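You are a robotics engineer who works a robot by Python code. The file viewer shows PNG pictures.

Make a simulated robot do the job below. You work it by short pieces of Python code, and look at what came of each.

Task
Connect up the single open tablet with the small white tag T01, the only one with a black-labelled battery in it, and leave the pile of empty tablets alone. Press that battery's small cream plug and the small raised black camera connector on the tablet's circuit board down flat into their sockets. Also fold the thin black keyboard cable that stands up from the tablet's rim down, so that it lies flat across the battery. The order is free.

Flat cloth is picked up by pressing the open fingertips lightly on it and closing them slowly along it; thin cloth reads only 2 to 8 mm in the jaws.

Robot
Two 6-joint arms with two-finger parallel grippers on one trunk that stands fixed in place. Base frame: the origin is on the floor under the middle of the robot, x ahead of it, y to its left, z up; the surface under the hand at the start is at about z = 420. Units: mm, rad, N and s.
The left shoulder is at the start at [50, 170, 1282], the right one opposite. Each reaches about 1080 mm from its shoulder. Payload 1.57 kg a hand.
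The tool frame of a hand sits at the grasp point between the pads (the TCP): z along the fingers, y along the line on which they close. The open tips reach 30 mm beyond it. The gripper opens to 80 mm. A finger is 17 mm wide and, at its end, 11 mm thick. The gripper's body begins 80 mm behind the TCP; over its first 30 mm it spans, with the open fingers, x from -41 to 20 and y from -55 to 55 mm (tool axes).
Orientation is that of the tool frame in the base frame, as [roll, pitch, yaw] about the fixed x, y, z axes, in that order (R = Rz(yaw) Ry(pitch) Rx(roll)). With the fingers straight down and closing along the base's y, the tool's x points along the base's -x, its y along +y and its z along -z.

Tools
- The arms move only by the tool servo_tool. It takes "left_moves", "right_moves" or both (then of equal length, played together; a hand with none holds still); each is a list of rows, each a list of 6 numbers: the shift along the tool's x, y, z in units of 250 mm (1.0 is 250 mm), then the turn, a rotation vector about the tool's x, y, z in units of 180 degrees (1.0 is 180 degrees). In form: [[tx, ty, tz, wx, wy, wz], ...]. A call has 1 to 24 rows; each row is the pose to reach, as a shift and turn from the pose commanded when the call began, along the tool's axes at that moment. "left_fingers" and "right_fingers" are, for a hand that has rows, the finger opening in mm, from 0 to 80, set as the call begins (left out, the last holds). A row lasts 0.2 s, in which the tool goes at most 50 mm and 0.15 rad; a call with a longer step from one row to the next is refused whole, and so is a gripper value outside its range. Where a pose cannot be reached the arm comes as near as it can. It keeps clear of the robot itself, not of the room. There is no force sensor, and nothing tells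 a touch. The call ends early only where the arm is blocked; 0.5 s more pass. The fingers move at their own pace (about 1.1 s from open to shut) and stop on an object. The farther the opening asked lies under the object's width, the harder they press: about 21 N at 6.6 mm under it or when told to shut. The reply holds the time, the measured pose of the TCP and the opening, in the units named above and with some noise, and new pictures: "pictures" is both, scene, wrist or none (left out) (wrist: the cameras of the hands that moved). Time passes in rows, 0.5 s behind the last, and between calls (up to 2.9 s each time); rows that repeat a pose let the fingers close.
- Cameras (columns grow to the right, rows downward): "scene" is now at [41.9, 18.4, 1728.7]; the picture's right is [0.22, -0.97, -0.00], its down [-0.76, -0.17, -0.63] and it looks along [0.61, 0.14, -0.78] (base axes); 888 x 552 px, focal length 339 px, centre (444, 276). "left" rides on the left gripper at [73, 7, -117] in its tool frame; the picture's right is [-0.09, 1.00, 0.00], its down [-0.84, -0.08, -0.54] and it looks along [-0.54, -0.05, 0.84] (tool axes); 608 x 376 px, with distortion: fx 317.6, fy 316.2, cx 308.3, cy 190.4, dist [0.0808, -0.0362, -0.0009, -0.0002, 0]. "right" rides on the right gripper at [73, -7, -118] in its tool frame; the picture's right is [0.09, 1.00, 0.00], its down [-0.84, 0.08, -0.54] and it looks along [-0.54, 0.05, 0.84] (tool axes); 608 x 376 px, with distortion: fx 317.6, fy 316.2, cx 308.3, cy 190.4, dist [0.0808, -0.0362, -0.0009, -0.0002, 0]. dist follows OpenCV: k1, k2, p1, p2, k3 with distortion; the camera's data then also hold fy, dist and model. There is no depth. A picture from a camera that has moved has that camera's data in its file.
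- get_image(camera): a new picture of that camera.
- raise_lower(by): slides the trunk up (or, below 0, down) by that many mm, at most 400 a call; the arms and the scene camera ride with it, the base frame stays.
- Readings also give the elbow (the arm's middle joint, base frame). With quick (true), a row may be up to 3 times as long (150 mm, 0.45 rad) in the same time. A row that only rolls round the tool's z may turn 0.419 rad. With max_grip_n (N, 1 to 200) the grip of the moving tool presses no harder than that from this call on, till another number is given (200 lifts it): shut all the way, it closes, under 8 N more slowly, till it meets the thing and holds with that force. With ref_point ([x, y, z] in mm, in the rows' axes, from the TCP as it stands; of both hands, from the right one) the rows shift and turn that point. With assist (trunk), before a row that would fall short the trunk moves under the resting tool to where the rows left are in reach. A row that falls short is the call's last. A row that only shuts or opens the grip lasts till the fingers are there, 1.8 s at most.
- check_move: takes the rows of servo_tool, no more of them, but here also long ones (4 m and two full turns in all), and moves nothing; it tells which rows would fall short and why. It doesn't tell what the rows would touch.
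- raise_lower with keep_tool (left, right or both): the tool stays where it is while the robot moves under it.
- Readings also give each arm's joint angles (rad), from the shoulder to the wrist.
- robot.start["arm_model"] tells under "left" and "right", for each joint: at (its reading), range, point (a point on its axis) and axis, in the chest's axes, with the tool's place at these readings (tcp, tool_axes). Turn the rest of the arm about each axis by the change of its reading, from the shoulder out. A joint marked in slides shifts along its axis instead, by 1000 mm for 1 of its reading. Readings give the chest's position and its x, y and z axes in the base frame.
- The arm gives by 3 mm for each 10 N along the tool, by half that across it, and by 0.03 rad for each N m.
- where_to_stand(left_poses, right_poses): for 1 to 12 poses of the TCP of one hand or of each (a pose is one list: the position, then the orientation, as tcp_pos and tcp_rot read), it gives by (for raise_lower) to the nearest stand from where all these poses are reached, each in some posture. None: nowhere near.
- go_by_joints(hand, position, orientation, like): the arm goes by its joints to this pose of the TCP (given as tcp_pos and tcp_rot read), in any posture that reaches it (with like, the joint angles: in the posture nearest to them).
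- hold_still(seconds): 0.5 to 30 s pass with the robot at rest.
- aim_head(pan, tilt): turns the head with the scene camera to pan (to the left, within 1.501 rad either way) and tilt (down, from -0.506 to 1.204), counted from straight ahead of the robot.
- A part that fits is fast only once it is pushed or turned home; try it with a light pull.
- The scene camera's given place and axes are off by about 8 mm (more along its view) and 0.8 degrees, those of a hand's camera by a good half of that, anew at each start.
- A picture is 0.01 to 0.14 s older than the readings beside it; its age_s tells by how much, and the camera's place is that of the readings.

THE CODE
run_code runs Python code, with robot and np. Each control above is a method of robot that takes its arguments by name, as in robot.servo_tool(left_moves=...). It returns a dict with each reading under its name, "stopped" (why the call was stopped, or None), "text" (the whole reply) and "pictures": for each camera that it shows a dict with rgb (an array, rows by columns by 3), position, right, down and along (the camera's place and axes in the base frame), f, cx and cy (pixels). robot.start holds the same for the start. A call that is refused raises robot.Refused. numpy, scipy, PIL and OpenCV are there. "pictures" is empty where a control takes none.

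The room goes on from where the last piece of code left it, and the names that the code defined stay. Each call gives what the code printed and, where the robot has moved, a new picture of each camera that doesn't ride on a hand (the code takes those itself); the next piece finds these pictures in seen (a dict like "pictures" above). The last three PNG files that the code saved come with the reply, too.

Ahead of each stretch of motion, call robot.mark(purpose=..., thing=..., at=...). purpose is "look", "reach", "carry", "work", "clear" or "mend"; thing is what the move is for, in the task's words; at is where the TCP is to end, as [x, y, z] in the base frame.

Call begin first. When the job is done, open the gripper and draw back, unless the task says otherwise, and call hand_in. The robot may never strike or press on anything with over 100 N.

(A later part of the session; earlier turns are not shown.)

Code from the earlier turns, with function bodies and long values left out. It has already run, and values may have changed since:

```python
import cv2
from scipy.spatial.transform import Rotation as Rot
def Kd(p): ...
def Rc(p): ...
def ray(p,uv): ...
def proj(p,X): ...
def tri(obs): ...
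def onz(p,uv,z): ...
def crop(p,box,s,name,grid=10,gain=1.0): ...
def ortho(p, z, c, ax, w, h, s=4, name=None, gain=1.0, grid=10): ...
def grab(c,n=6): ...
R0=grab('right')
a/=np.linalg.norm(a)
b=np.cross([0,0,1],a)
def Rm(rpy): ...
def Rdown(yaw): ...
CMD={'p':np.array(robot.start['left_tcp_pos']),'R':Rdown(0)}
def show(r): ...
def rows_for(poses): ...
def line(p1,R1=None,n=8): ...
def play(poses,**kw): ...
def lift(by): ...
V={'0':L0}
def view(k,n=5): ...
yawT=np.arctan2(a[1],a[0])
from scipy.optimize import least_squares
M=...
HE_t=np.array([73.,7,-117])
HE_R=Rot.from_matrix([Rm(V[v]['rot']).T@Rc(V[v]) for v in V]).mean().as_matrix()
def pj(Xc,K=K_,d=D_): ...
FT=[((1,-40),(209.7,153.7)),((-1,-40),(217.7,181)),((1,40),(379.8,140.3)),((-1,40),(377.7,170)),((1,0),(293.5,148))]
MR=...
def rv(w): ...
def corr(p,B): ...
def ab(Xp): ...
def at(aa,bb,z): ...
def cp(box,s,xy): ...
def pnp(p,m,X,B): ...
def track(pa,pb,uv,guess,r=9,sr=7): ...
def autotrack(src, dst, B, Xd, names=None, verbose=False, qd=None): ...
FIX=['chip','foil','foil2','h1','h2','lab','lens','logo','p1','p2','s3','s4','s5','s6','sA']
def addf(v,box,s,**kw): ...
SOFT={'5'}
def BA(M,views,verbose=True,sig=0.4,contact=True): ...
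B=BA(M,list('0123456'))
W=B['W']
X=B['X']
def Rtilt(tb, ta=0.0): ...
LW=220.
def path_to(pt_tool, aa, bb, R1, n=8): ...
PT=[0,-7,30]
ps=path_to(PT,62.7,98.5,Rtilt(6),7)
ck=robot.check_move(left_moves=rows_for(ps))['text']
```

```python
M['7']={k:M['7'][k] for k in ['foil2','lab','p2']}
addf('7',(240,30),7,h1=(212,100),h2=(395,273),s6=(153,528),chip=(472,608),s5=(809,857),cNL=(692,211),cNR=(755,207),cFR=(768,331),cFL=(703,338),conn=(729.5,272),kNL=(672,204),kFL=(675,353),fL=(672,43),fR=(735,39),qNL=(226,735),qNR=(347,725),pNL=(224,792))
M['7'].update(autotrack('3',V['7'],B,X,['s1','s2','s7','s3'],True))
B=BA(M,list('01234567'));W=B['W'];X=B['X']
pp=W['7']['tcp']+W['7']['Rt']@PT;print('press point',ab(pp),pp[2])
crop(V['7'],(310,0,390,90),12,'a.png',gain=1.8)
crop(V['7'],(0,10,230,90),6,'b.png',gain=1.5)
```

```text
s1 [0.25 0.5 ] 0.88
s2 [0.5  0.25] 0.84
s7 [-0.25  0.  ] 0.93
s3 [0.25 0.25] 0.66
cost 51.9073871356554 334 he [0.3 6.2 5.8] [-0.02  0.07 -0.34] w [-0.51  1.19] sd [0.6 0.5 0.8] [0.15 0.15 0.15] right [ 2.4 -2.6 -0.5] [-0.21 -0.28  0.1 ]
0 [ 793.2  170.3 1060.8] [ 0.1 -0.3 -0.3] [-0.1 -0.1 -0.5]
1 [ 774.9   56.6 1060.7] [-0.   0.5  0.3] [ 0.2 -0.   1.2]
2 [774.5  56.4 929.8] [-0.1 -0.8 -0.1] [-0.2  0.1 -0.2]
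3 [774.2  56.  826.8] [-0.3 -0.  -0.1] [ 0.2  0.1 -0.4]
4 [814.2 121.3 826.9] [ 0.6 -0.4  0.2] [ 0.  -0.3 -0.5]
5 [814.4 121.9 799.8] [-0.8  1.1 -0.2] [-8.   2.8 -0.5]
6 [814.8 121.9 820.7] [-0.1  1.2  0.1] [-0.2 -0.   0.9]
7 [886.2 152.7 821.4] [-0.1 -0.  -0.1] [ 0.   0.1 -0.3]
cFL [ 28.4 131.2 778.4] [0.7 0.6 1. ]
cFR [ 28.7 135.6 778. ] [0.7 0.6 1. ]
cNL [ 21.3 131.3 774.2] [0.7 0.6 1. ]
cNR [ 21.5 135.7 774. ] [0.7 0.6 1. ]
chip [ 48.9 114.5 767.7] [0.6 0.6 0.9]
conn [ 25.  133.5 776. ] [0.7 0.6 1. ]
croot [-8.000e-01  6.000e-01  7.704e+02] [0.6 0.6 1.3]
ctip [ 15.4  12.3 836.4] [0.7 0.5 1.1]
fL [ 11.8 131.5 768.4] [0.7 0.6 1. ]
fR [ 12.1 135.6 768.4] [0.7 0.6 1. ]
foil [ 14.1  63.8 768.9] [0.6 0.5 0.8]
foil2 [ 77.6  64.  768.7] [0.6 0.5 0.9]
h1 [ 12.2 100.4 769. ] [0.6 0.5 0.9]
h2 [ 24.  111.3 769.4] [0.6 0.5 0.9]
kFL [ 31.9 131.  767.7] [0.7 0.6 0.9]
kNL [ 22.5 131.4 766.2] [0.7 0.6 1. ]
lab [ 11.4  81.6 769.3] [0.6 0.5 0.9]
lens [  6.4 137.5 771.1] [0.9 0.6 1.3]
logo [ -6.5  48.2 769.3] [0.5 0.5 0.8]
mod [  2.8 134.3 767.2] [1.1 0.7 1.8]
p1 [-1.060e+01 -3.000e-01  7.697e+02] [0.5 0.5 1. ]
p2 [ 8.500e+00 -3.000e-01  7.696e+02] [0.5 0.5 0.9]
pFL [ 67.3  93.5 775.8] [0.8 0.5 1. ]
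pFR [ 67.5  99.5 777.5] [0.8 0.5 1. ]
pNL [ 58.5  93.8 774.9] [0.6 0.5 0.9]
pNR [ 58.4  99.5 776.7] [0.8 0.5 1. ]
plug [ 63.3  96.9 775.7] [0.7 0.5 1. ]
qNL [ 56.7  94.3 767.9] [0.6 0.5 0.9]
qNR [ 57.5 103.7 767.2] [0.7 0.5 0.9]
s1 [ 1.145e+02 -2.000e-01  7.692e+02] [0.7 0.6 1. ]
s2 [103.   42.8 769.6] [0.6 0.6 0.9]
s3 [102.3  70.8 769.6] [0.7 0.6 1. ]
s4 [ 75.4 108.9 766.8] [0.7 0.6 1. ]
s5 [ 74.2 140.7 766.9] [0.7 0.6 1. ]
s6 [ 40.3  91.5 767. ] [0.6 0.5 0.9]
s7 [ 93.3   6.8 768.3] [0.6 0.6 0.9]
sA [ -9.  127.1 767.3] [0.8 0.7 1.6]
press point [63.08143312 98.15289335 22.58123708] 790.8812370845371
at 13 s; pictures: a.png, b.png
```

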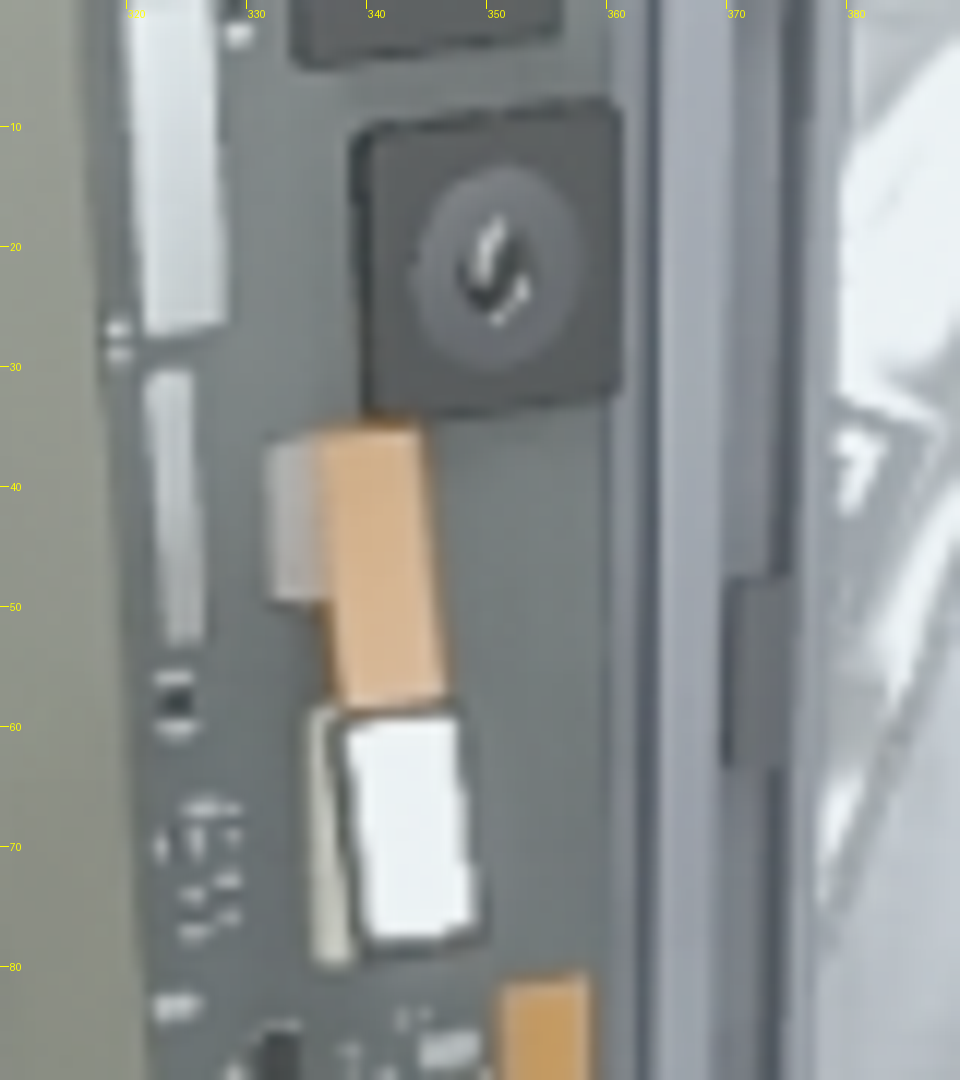

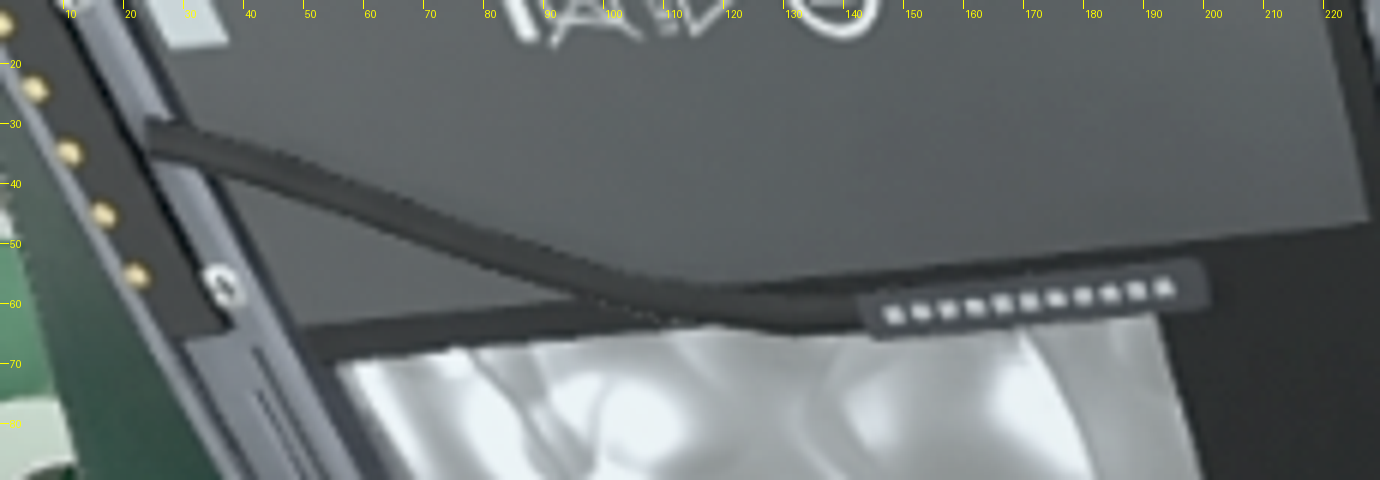

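```python
for u6,u7 in [((304,144),(148.3,61.8)),((340.5,141),(193.3,57.3))]:
    Xc_,e=tri([(W['6'],u6),(W['7'],u7)]);print('cable dot',ab(Xc_).round(1),Xc_[2].round(1),np.round(e,2))
robot.mark(purpose='work',thing="battery's cream plug",at=[886.2,152.7,798.])
r=lift(-23.5)
p=view('8');crop(p,(0,0,608,376),2,'a.png',grid=50)
M['8']=autotrack('7',p,B,X,FIX+['s1','s2','s7','conn'],True)
q8=pnp(p,M['8'],X,B);pp=q8['tcp']+q8['Rt']@PT;print('press point',ab(pp),pp[2])
crop(p,(230,110,350,210),10,'b.png',gain=1.3)
```

```text
cable dot [14.3 44.9  2.3] 770.6 [0.01 0.01]
cable dot [14.2 65.   2.5] 770.8 [0.02 0.02]
t 13.7 stopped None tcp [885.7, 151.8, 801.1] [3.04, 0.005, 2.643] w 0.0 chest [0.5, 0.2, 1018.6] q [-0.044, 0.0, 0.197, 0.229, -0.089, -1.524, -0.452]
8 cam [818.5 182.2 914.8] [0. 0. 0.]
chip [-2.75  1.25] 0.95
foil [-9.    2.25] 0.78
foil2 [-3.5   1.25] 0.99
h1 [ 3.5 -1.5] 0.79
h2 [-2.75  1.25] 0.83
lab [-3.5  1.5] 0.98
lens [-4.    1.75] 0.92
s3 [-2.75  1.  ] 0.67
s4 [-7.75  8.25] 0.93
s5 [-2.25  1.  ] 0.96
s6 [-2.75  1.25] 0.97
s1 [-2.5   1.25] 0.95
s2 [-2.25  1.  ] 0.98
s7 [-2.5   1.25] 0.96
conn [-3.25  1.25] 0.98
shift [0.7 1.4 0. ] [ 0.6  2.8 -0.5] rms 1.81 tcp [886.  153.  799.4] tip [887.5 155.6 769.5] tip ab [ 62.8 105.2   1.2]
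press point [62.74164768 98.21853328  0.54659221] 768.8465922093337
at 14 s; pictures: scene, a.png, b.png
```

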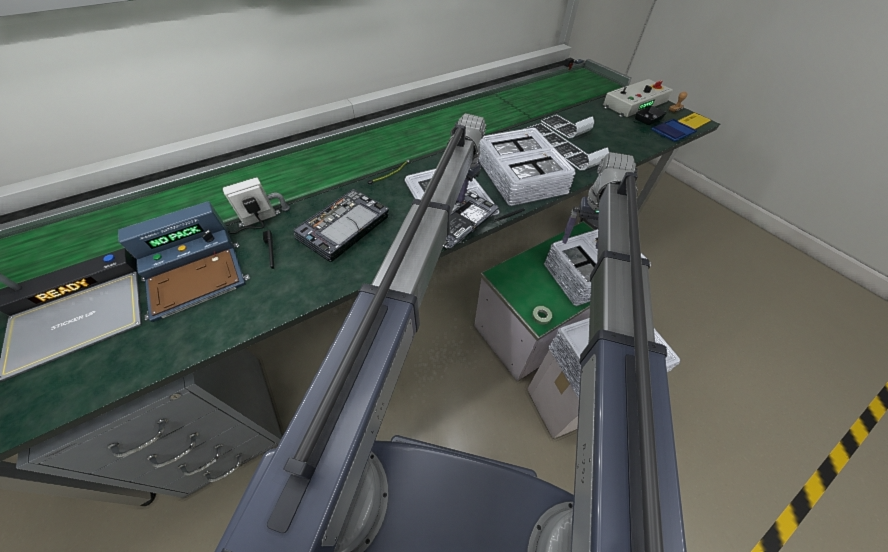

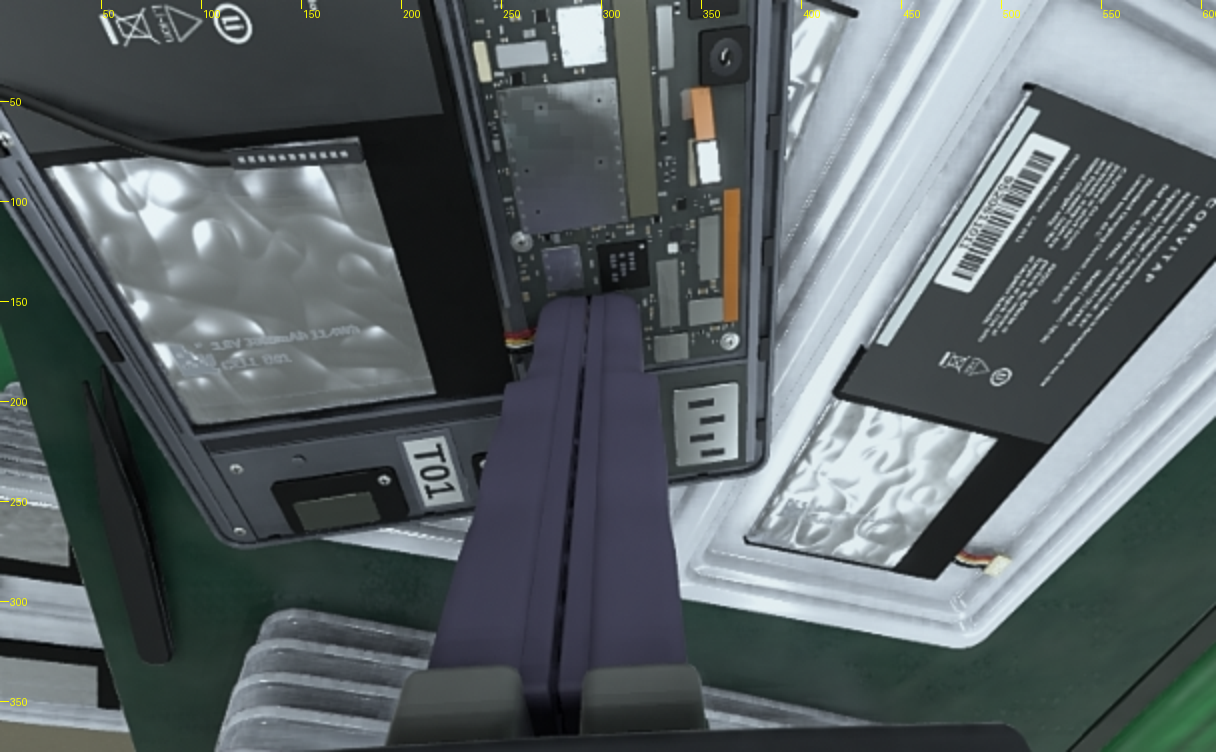

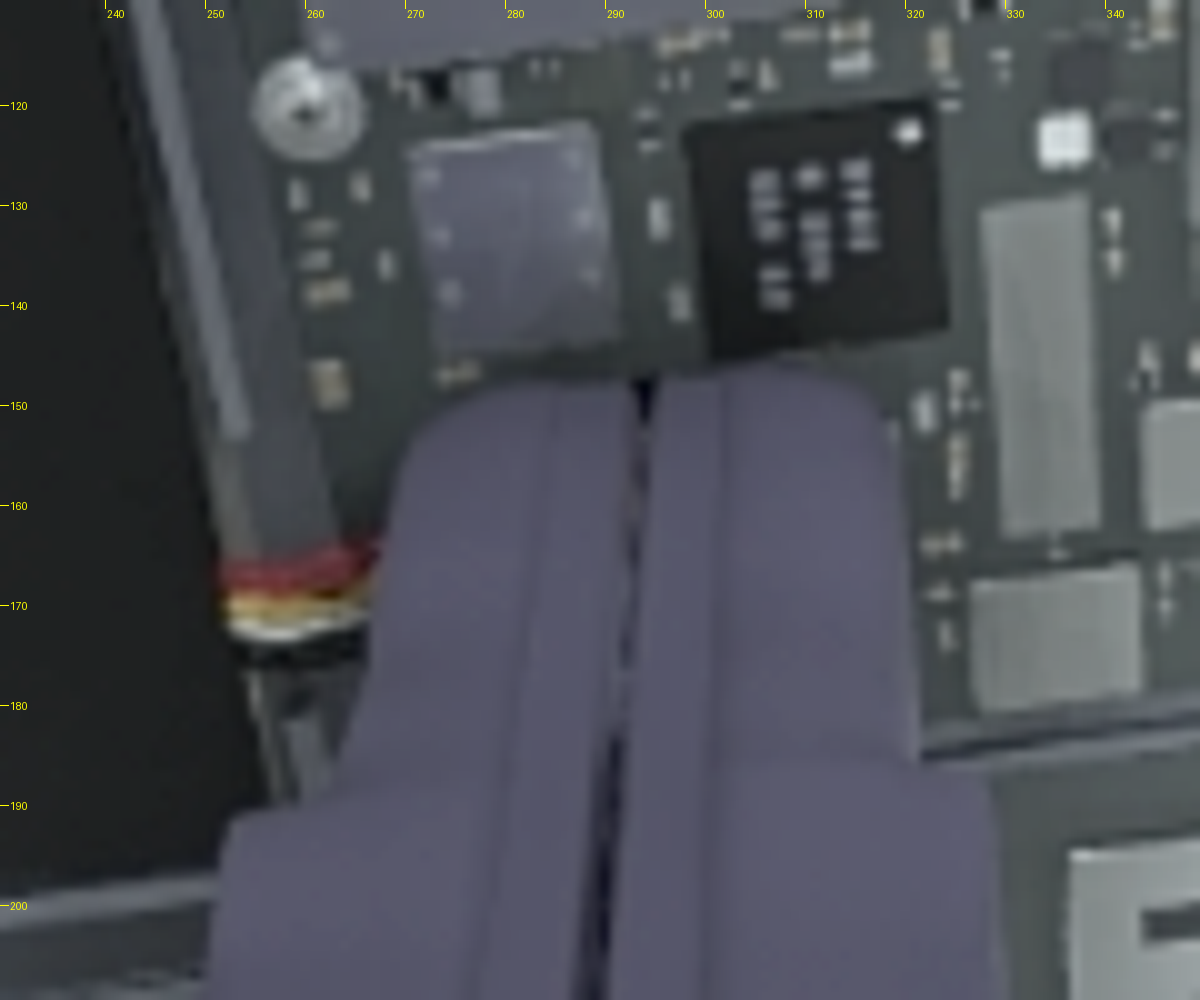

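```python
p=view('8')
M['8']=autotrack('7',p,B,X,['chip','foil2','h2','lab','lens','s5','s6','s1','s2','s7','conn'])
q8=pnp(p,M['8'],X,B);pp=q8['tcp']+q8['Rt']@PT;print('press point',ab(pp),pp[2])
crop(p,(0,20,230,110),6,'a.png',gain=1.5)
print(proj(q8,[at(14.3,44.9,770.6),at(14.2,65,770.8),at(14.2,65,775.8)]))
ortho(q8,770,at(20,45,0),b,110,70,10,'b.png',gain=1.5);ortho(W['7'],770,at(20,45,0),b,110,70,10,'c.png',gain=1.5)
```

```text
8 cam [818.5 182.2 914.8] [0. 0. 0.]
shift [ 0.5  1.3 -0. ] [ 1.   1.1 -0.6] rms 0.27 tcp [885.9 152.9 799.4] tip [887.5 155.6 769.6] tip ab [ 62.8 105.2   1.3]
press point [62.75090401 98.19331673  0.58235592] 768.8823559191078
[[130.82456363  73.65515456]
 [182.47608495  68.60902331]
 [179.55659703  71.41318944]]
at 14 s; pictures: a.png, b.png, c.png
```

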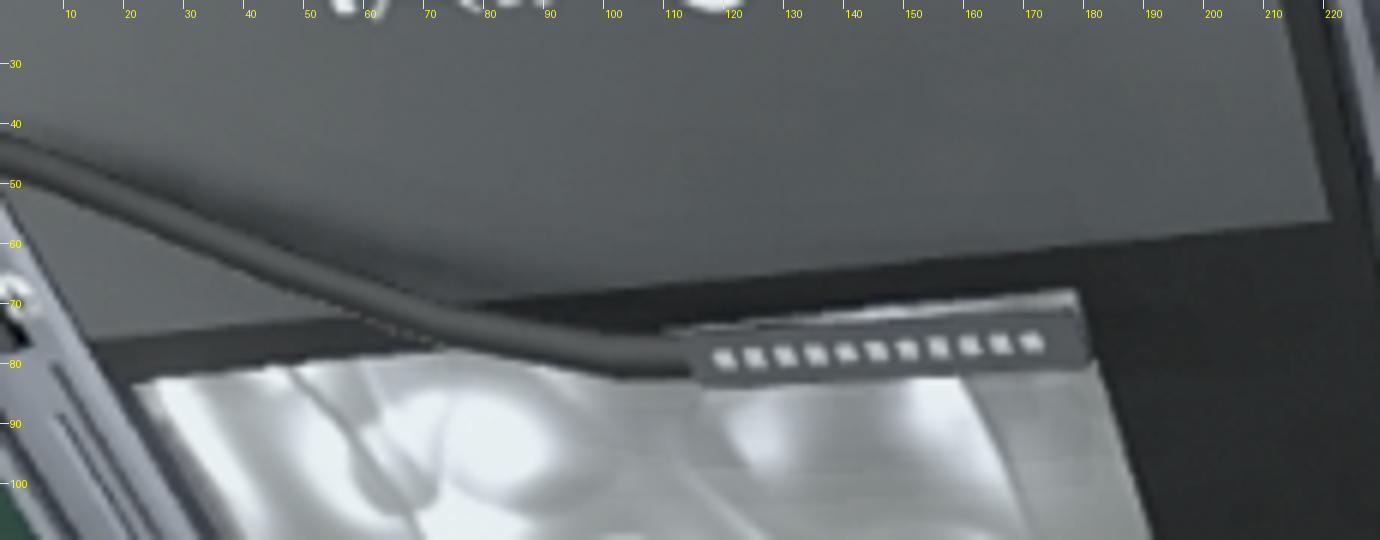

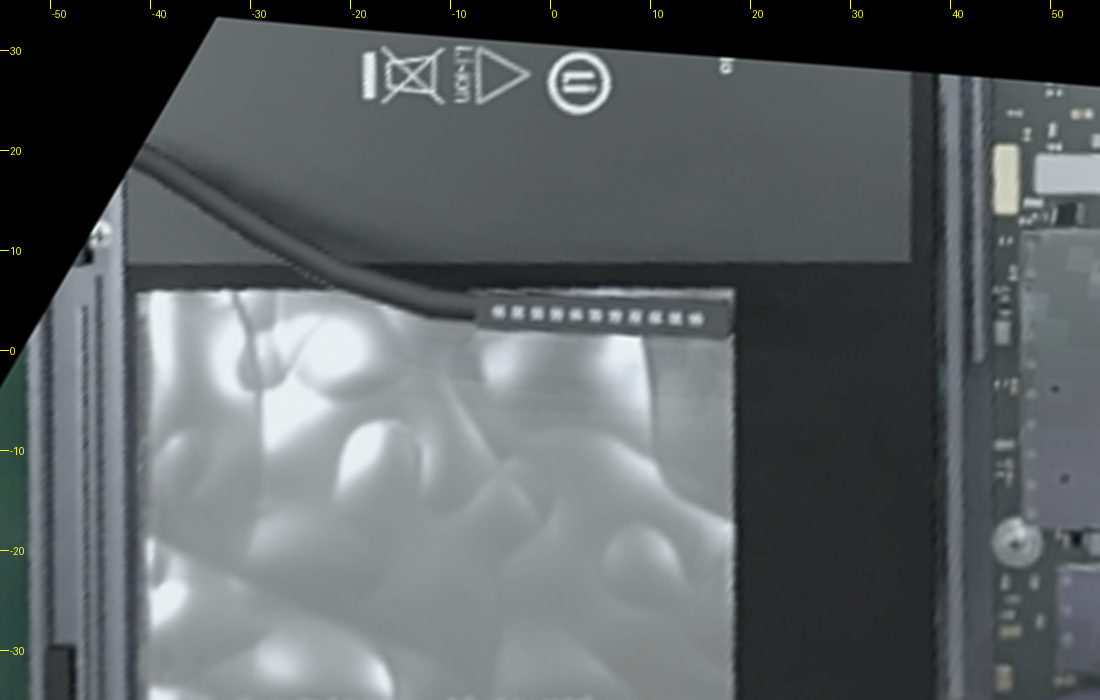

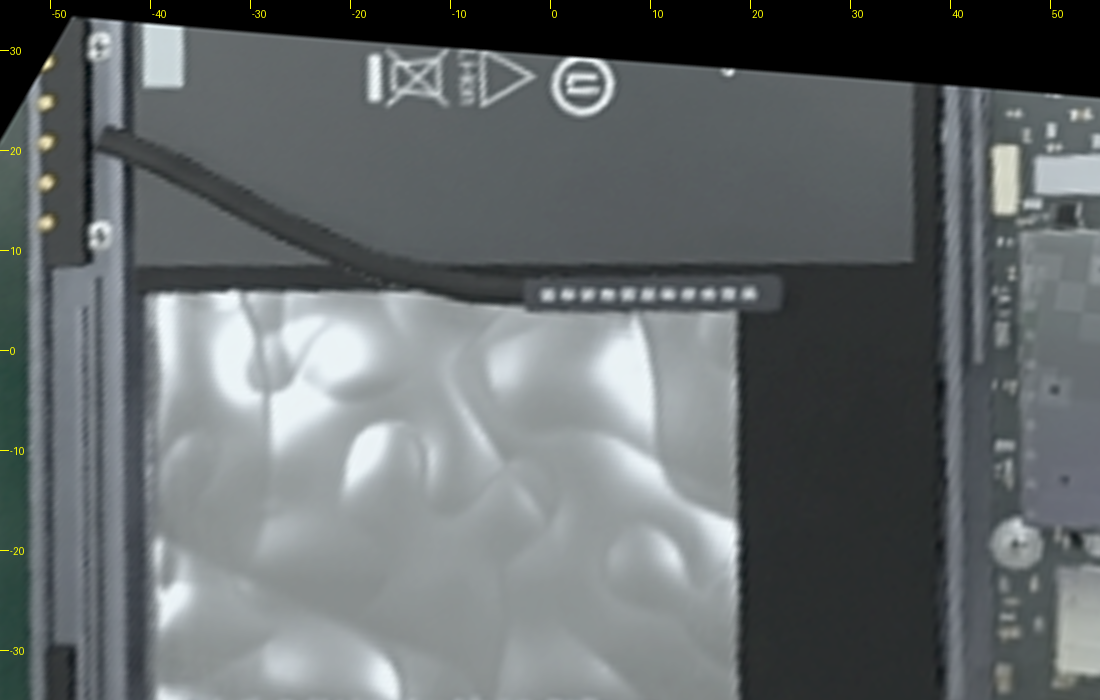

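```python
def cable_angle(q,uvs):
    # first and last dot lie 45 and 65 mm from the hinge, at a=14.25
    out=[]
    for uv,rad in zip(uvs,(45.2,65.3)):
        th=np.radians(np.arange(-3,60,0.1));Pts=np.array([at(14.25,-0.3+rad*np.cos(t),770.5+rad*np.sin(t)) for t in th])
        d=np.linalg.norm(proj(q,Pts)-uv,axis=1);i=d.argmin();out.append((round(float(np.degrees(th[i])),1),round(float(d[i]),1)))
    return out
print(cable_angle(q8,[(120.3,79.2),(171.6,76.5)]))
robot.mark(purpose='work',thing="battery's cream plug",at=[886.,153.,796.])
r=lift(-3.5)
p=view('9');crop(p,(0,0,608,376),2,'a.png',grid=50)
M['9']=autotrack(q8,p,B,X,['chip','foil2','h2','lab','lens','s5','s6','s1','s2','s7','conn'],True)
q9=pnp(p,M['9'],X,B);pp=q9['tcp']+q9['Rt']@PT;print('press point',ab(pp),pp[2])
crop(p,(0,20,230,110),6,'b.png',gain=1.5)
print(r['text'])
```

```text
[(11.0, 0.3), (11.2, 0.2)]
t 14.4 stopped None tcp [885.7, 151.3, 799.3] [3.04, 0.011, 2.642] w 0.0 chest [-2.8, -0.9, 1015.8] q [-0.044, 0.0, 0.197, 0.229, -0.086, -1.52, -0.454]
9 cam [817.2 182.1 913. ] [0. 0. 0.]
chip [-3.  1.] 0.96
foil2 [-2.75  0.5 ] 0.99
h2 [-3.5   1.25] 0.82
lab [-3.25  1.5 ] 0.99
lens [-4.25  1.75] 0.95
s5 [-3.25  0.75] 0.98
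s6 [-3.  1.] 0.99
s1 [-2.    0.25] 0.95
s2 [-2.25  0.5 ] 0.98
s7 [-2.   0.5] 0.97
conn [-4.    1.25] 0.99
shift [0.5 1.5 0.7] [ 0.4  1.9 -0.1] rms 0.08 tcp [885.6 152.6 798.6] tip [887.3 155.2 768.8] tip ab [ 62.8 104.7   0.5]
press point [62.75405881 97.76082554 -0.2376406 ] 768.0623594020645
time: 14.4
left_tcp_pos: [885.7, 151.3, 799.3]
left_tcp_rot: [3.04, 0.011, 2.642]
left_gripper_width: 0.0
left_joint angles: [-0.044, 0.0, 0.197, 0.229, -0.086, -1.52, -0.454]
left_elbow: [774.5, 140.1, 1014.2]
right_tcp_pos: [778.7, -220.2, 796.8]
right_tcp_rot: [-3.141, 0.001, 3.14]
right_gripper_width: 80.1
right_joint angles: [0.066, 0.0, 0.143, 0.188, 0.0, -1.571, -0.068]
right_elbow: [677.5, -210.5, 1014.6]
trunk travel left (down, up): [-520.0, 450.0]
chest position: [-2.8, -0.9, 1015.8]
chest axes: [[1.0, -0.0001, 0.0023], [0.0001, 1.0, 0.0007], [-0.0023, -0.0007, 1.0]]
head pan, tilt: [0.227, 0.892]
at 14 s; pictures: scene, a.png, b.png
```

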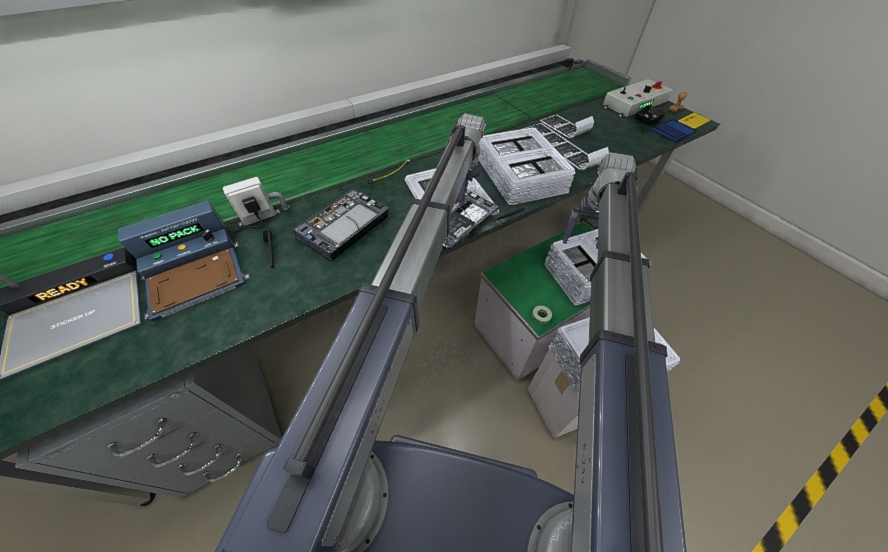

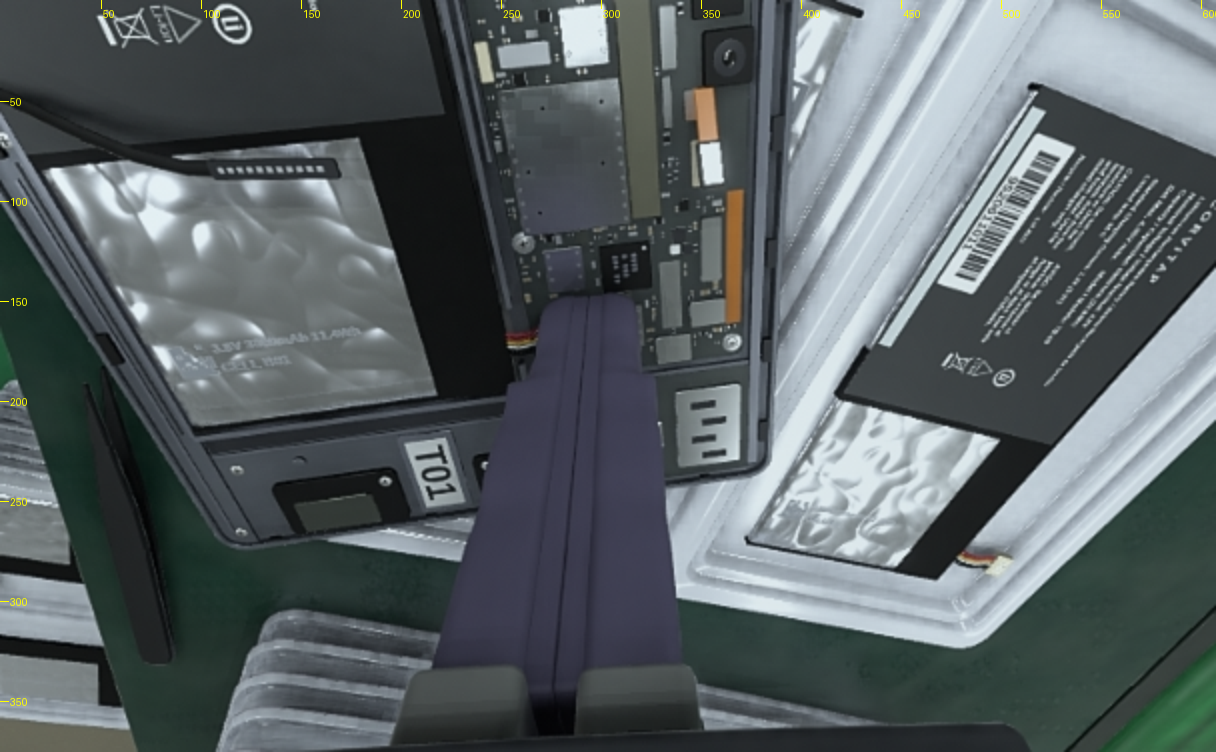

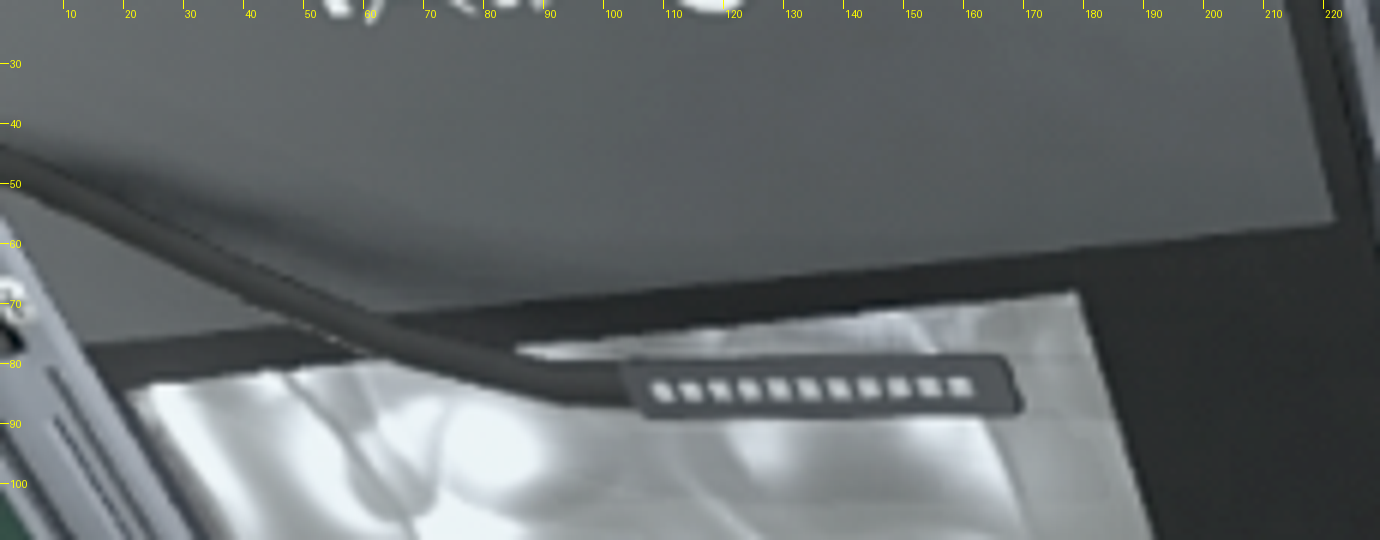

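```python
print(cable_angle(q9,[(109.8,84.5),(159.7,83.8)]))
robot.mark(purpose='work',thing="battery's cream plug",at=[886.,153.,797.])
r=lift(-2.5)
p=view('10');crop(p,(0,0,608,376),2,'a.png',grid=50)
M['10']=autotrack(q9,p,B,X,['chip','foil2','h2','lab','lens','s5','s6','s1','s2','s7','conn'])
q10=pnp(p,M['10'],X,B);pp=q10['tcp']+q10['Rt']@PT;print('press point',ab(pp),pp[2])
crop(p,(0,20,230,130),6,'b.png',gain=1.5)
print(r['text'])
```

```text
[(18.5, 0.3), (18.5, 0.2)]
t 15.3 stopped the arm was blocked; the commanded pose is now the measured one tcp [885.4, 151.3, 799.1] [3.044, 0.012, 2.642] w 0.0 chest [-2.9, 0.7, 1014.2] q [-0.042, 0.0, 0.199, 0.229, -0.082, -1.52, -0.454]
time: 15.3
left_tcp_pos: [885.4, 151.3, 799.1]
left_tcp_rot: [3.044, 0.012, 2.642]
left_gripper_width: 0.0
left_joint angles: [-0.042, 0.0, 0.199, 0.229, -0.082, -1.52, -0.454]
left_elbow: [776.7, 139.6, 1017.6]
right_tcp_pos: [777.6, -219.5, 796.1]
right_tcp_rot: [-3.141, 0.001, 3.142]
right_gripper_width: 80.1
right_joint angles: [0.068, 0.0, 0.143, 0.188, 0.0, -1.571, -0.068]
right_elbow: [680.1, -212.5, 1012.2]
trunk travel left (down, up): [-520.0, 450.0]
chest position: [-2.9, 0.7, 1014.2]
chest axes: [[1.0, 0.0001, 0.0032], [-0.0001, 1.0, 0.0007], [-0.0032, -0.0007, 1.0]]
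head pan, tilt: [0.227, 0.892]
stopped: the arm was blocked; the commanded pose is now the measured one
10 cam [816.7 182.5 914.7] [0. 0. 0.]
shift [ 0.9  1.6 -0.3] [0.1 1.7 0.7] rms 0.13 tcp [885.6 152.7 798.4] tip [887.3 155.1 768.6] tip ab [ 62.8 104.7   0.3]
press point [62.76505972 97.71909188 -0.41509655] 767.8849034481001
time: 15.3
left_tcp_pos: [885.4, 151.3, 799.1]
left_tcp_rot: [3.044, 0.012, 2.642]
left_gripper_width: 0.0
left_joint angles: [-0.042, 0.0, 0.199, 0.229, -0.082, -1.52, -0.454]
left_elbow: [776.7, 139.6, 1017.6]
right_tcp_pos: [777.6, -219.5, 796.1]
right_tcp_rot: [-3.141, 0.001, 3.142]
right_gripper_width: 80.1
right_joint angles: [0.068, 0.0, 0.143, 0.188, 0.0, -1.571, -0.068]
right_elbow: [680.1, -212.5, 1012.2]
trunk travel left (down, up): [-520.0, 450.0]
chest position: [-2.9, 0.7, 1014.2]
chest axes: [[1.0, 0.0001, 0.0032], [-0.0001, 1.0, 0.0007], [-0.0032, -0.0007, 1.0]]
head pan, tilt: [0.227, 0.892]
stopped: the arm was blocked; the commanded pose is now the measured one
at 15 s; pictures: scene, a.png, b.png
```

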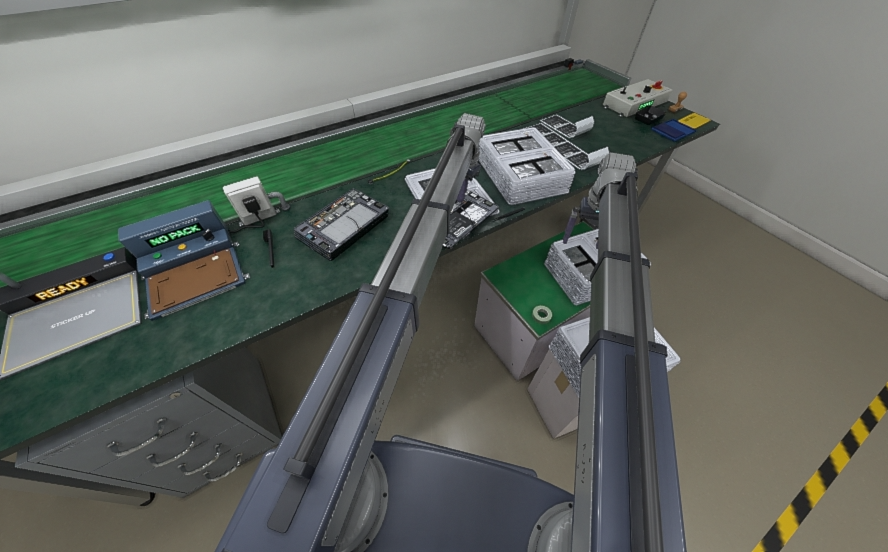

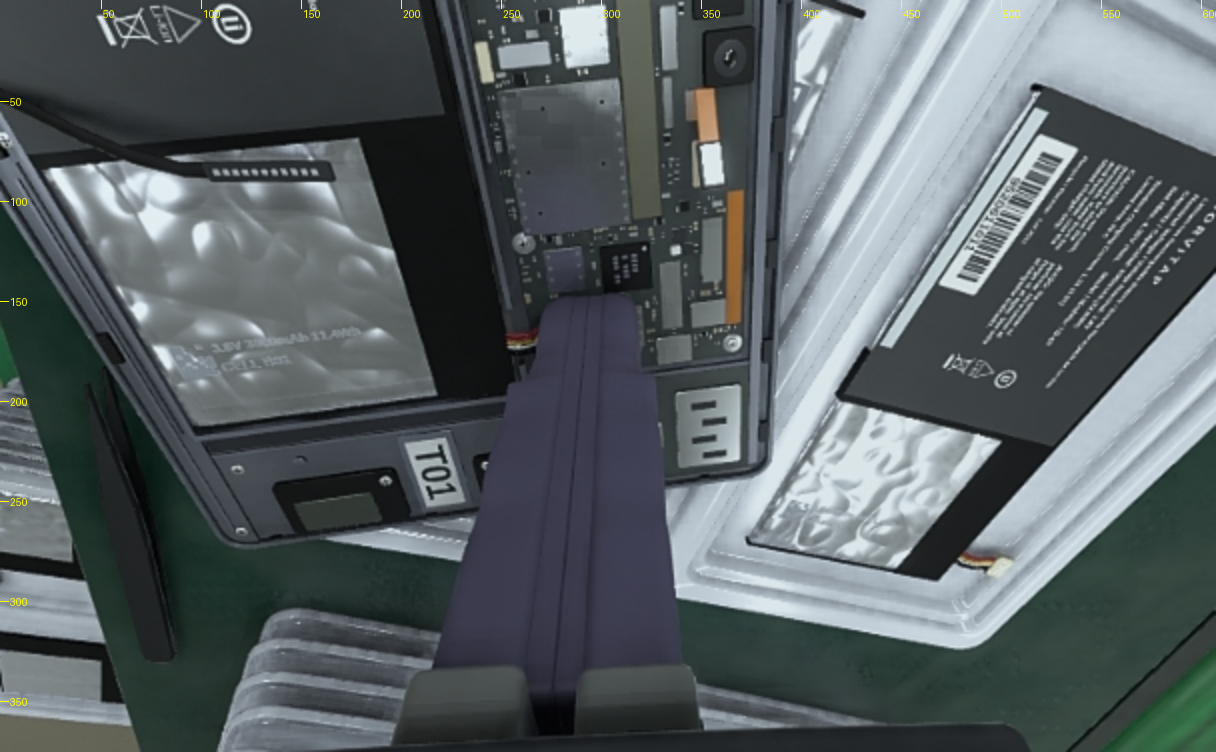

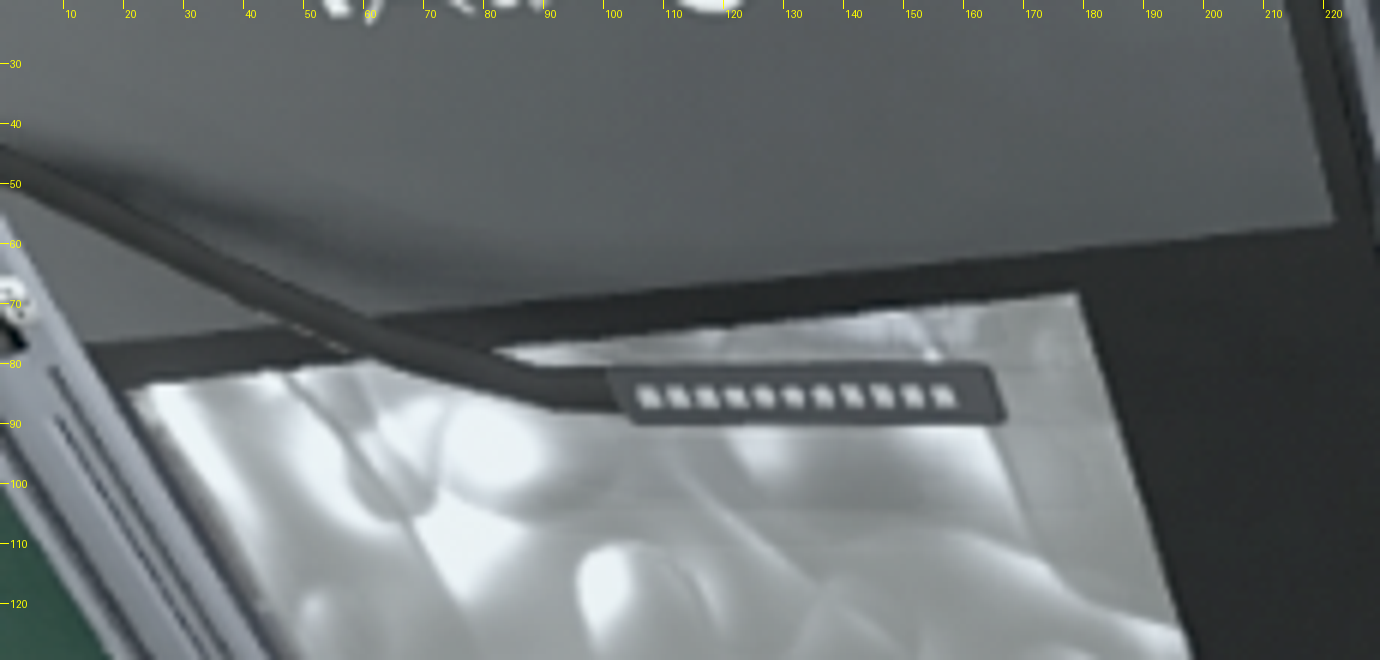

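```python
print(cable_angle(q10,[(107.5,85.6),(157,85.5)]))
robot.mark(purpose='clear',thing="battery's cream plug",at=[886.,153.,821.])
r=lift(27)
p=view('11');crop(p,(0,0,608,376),2,'a.png',grid=50)
M['11']=autotrack('7',p,B,X,['chip','foil2','h1','h2','lab','lens','s5','s6','s1','s2','s7','p2','conn'],True)
q11=pnp(p,M['11'],X,B);pp=q11['tcp']+q11['Rt']@PT;print('press point',ab(pp),pp[2])
crop(p,(240,110,330,180),12,'b.png',gain=1.2)
crop(p,(0,10,230,110),6,'c.png',gain=1.5)
print(r['text'])
```

```text
[(19.9, 0.5), (19.8, 0.6)]
t 16.4 stopped None tcp [887.8, 152.3, 820.7] [3.044, 0.011, 2.642] w 0.0 chest [2.1, 0.4, 1040.6] q [-0.044, 0.0, 0.197, 0.229, -0.084, -1.517, -0.454]
11 cam [820.  183.3 937.4] [0. 0. 0.]
chip [-2.  1.] 0.94
foil2 [-2.75  1.25] 0.98
h1 [2.25 0.  ] 0.88
h2 [-2.    1.25] 0.87
lab [-2.  2.] 0.96
s5 [-1.75  1.  ] 0.96
s6 [-2.    1.25] 0.97
s1 [-2.25  0.5 ] 0.96
s2 [-2.    0.75] 0.98
s7 [-2.25  0.75] 0.96
p2 [-2.5  0.5] 0.98
conn [-2.   1.5] 0.98
shift [ 0.   0.9 -0.2] [ 0.4 -0.2  3.1] rms 0.93 tcp [887.7 153.1 820.7] tip [889.4 155.6 790.8] tip ab [ 64.5 106.1  22.5]
press point [64.49470354 99.14058268 21.83673631] 790.1367363133131
time: 16.4
left_tcp_pos: [887.8, 152.3, 820.7]
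left_tcp_rot: [3.044, 0.011, 2.642]
left_gripper_width: 0.0
left_joint angles: [-0.044, 0.0, 0.197, 0.229, -0.084, -1.517, -0.454]
left_elbow: [773.2, 138.6, 1041.8]
right_tcp_pos: [780.1, -218.9, 819.9]
right_tcp_rot: [-3.141, -0.003, 3.142]
right_gripper_width: 80.1
right_joint angles: [0.066, 0.0, 0.143, 0.188, 0.0, -1.573, -0.068]
right_elbow: [679.3, -211.1, 1039.9]
trunk travel left (down, up): [-547.0, 423.0]
chest position: [2.1, 0.4, 1040.6]
chest axes: [[1.0, -0.0001, -0.001], [0.0001, 1.0, 0.0001], [0.001, -0.0001, 1.0]]
head pan, tilt: [0.227, 0.892]
at 16 s; pictures: scene, a.png, b.png, c.png
```

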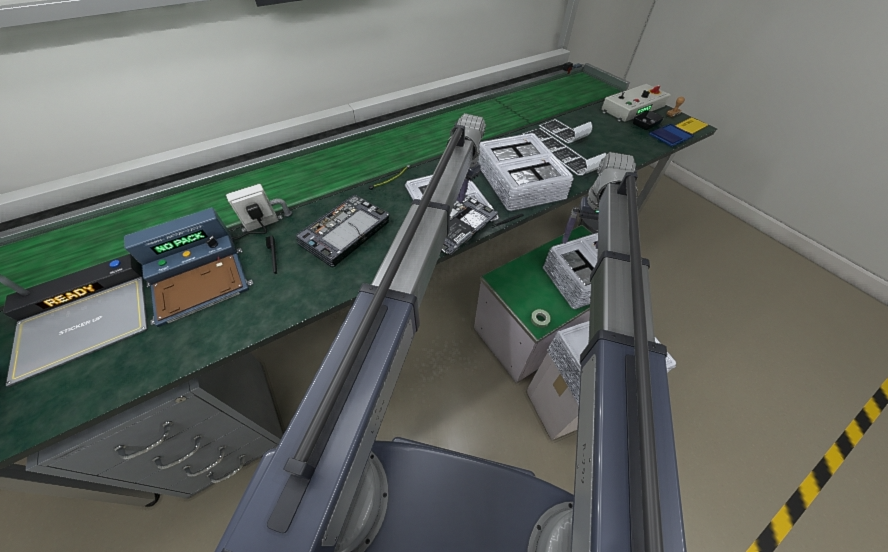

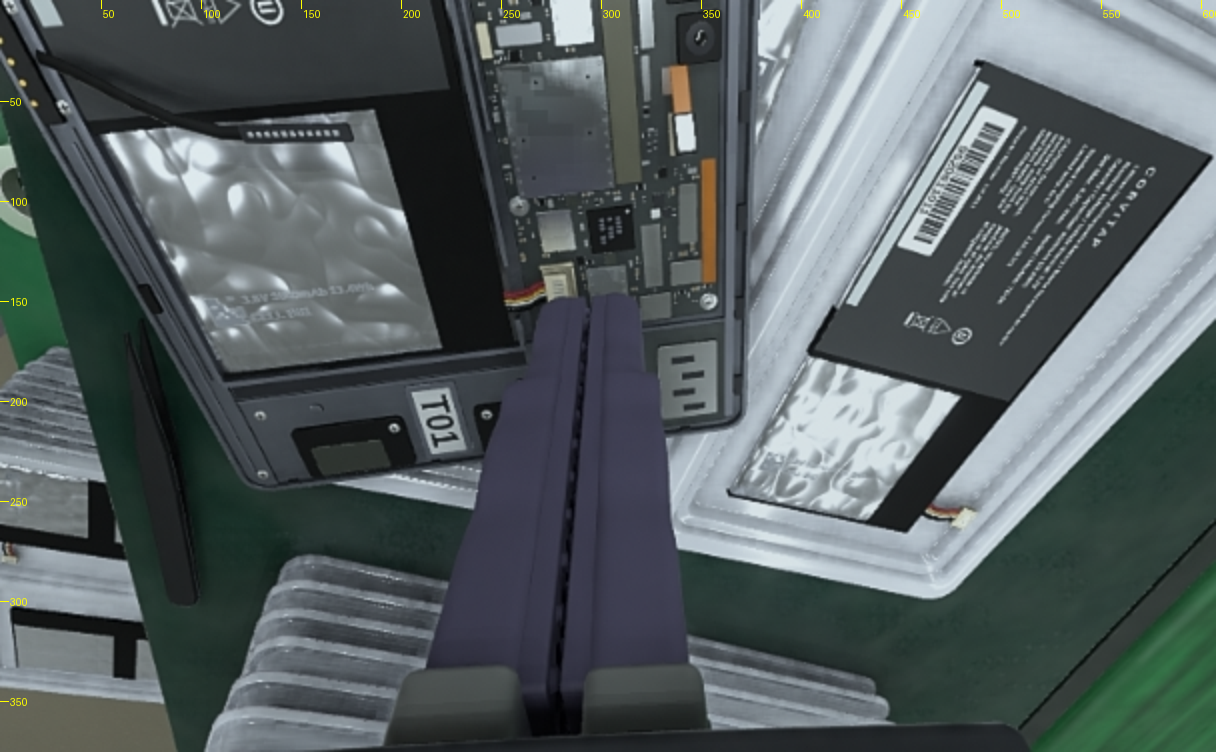

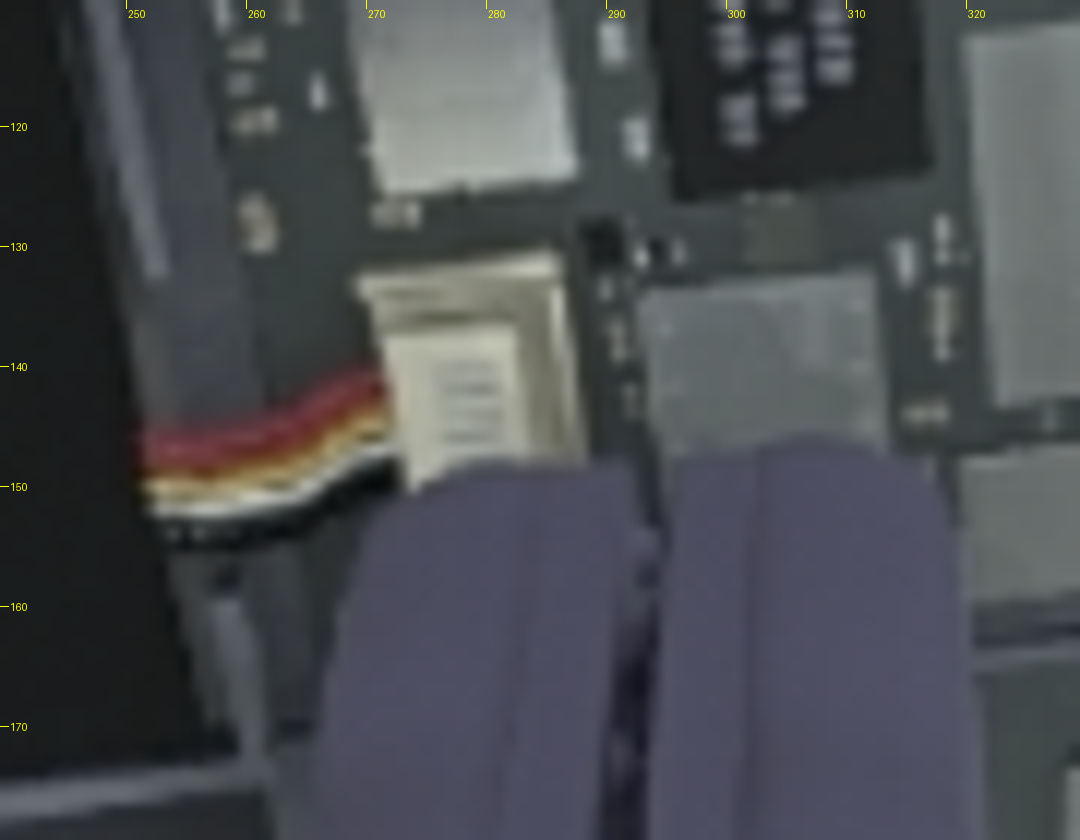

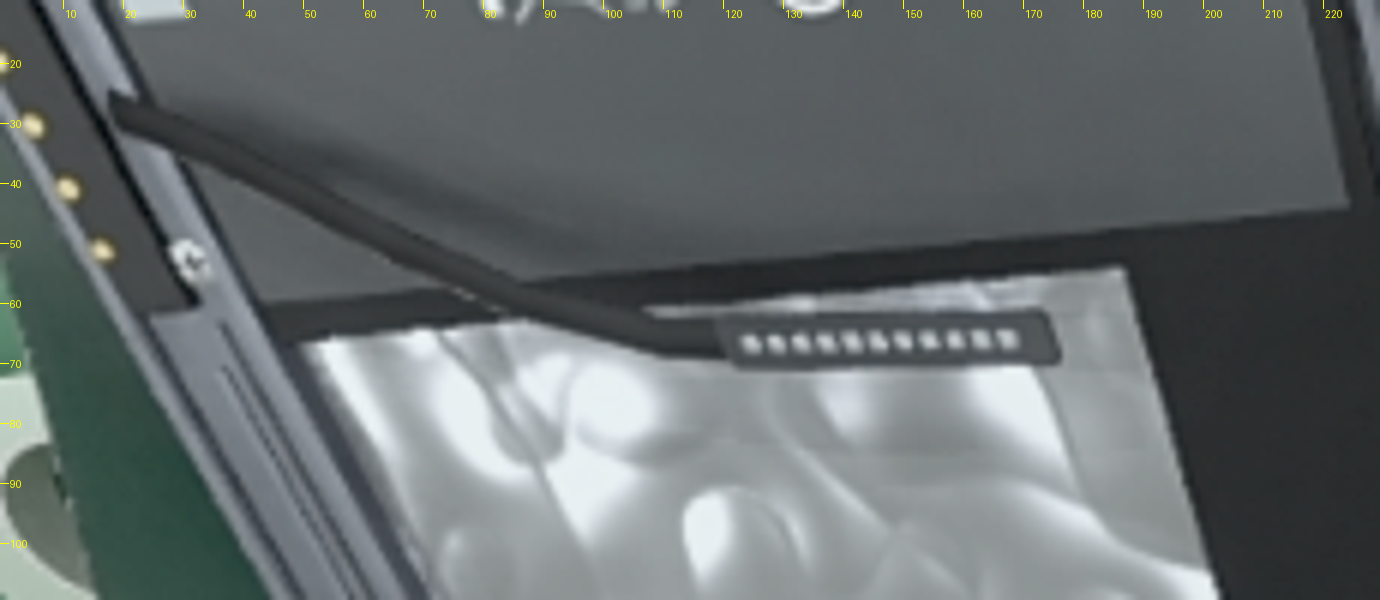

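```python
M['11'].pop('h1');q11=pnp(V['11'],M['11'],X,B);print(cable_angle(q11,[(124.6,66.7),(167.6,65.8)]))
CMD['p']=q11['tcp'].copy();CMD['R']=q11['Rt'].copy()
PT2=[0,7,30]
ps=path_to(PT2,27,133.0,Rtilt(-8),7)
print(ps[-1][0],ps[-1][0]+ps[-1][1]@PT2)
ck=robot.check_move(left_moves=rows_for(ps))['text'];print(ck)
if 'every row' in ck:
    robot.mark(purpose='reach',thing="camera connector",at=[float(x) for x in ps[-1][0]])
    r=play(ps)
    p=view('12');crop(p,(0,0,608,376),2,'a.png',grid=50)
    M['12']=autotrack('6',p,B,X,FIX,True)
    q12=pnp(p,M['12'],X,B);pp=q12['tcp']+q12['Rt']@PT2;print('press point',ab(pp),pp[2])
    crop(p,(190,80,350,240),7,'b.png',gain=1.3)
```

```text
shift [ 0.   1.  -0.2] [-0.1 -0.2  2.9] rms 0.27 tcp [887.7 153.2 820.7] tip [889.4 155.6 790.8] tip ab [ 64.5 106.1  22.5]
[(20.3, 0.3), (20.2, 0.1)]
[867.97973018 194.65706761 821.7528771 ] [869.2928387  197.08091779 791.07062333]
every row is in reach
t 18.2 stopped None tcp [868.3, 194.8, 823.5] [-3.003, -0.004, 2.642] w 0.0 chest [2.1, 0.5, 1041.1] q [0.061, 0.0, 0.202, 0.232, 0.115, -1.646, -0.555]
12 cam [815.8 249.1 937. ] [0. 0. 0.]
chip [9. 9.] 0.2
foil [-2.    1.25] 0.7
foil2 [-2.25  0.75] 0.95
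h1 [-1.5   0.75] 0.95
h2 [-2.25 -9.  ] 0.47
lab [-1.25  1.5 ] 0.86
lens [2.25 1.75] 0.67
logo [-1.75  1.  ] 0.94
p1 [-1.5  0. ] 0.94
p2 [-1.5   0.25] 0.9
s3 [-1.5   0.75] 0.82
s4 [9. 9.] 0.39
s5 [6. 9.] 0.45
s6 [-2.25  0.75] 0.77
sA [-1.  1.] 0.76
shift [-0.3  1.3 -0.8] [-3.   0.8  4.6] rms 0.28 tcp [868.3 195.6 822. ] tip [866.2 191.9 792.3] tip ab [ 26.8 127.   24. ]
press point [ 26.74192234 133.95638399  22.99153441] 791.2915344078177
at 18 s; pictures: scene, a.png, b.png
```

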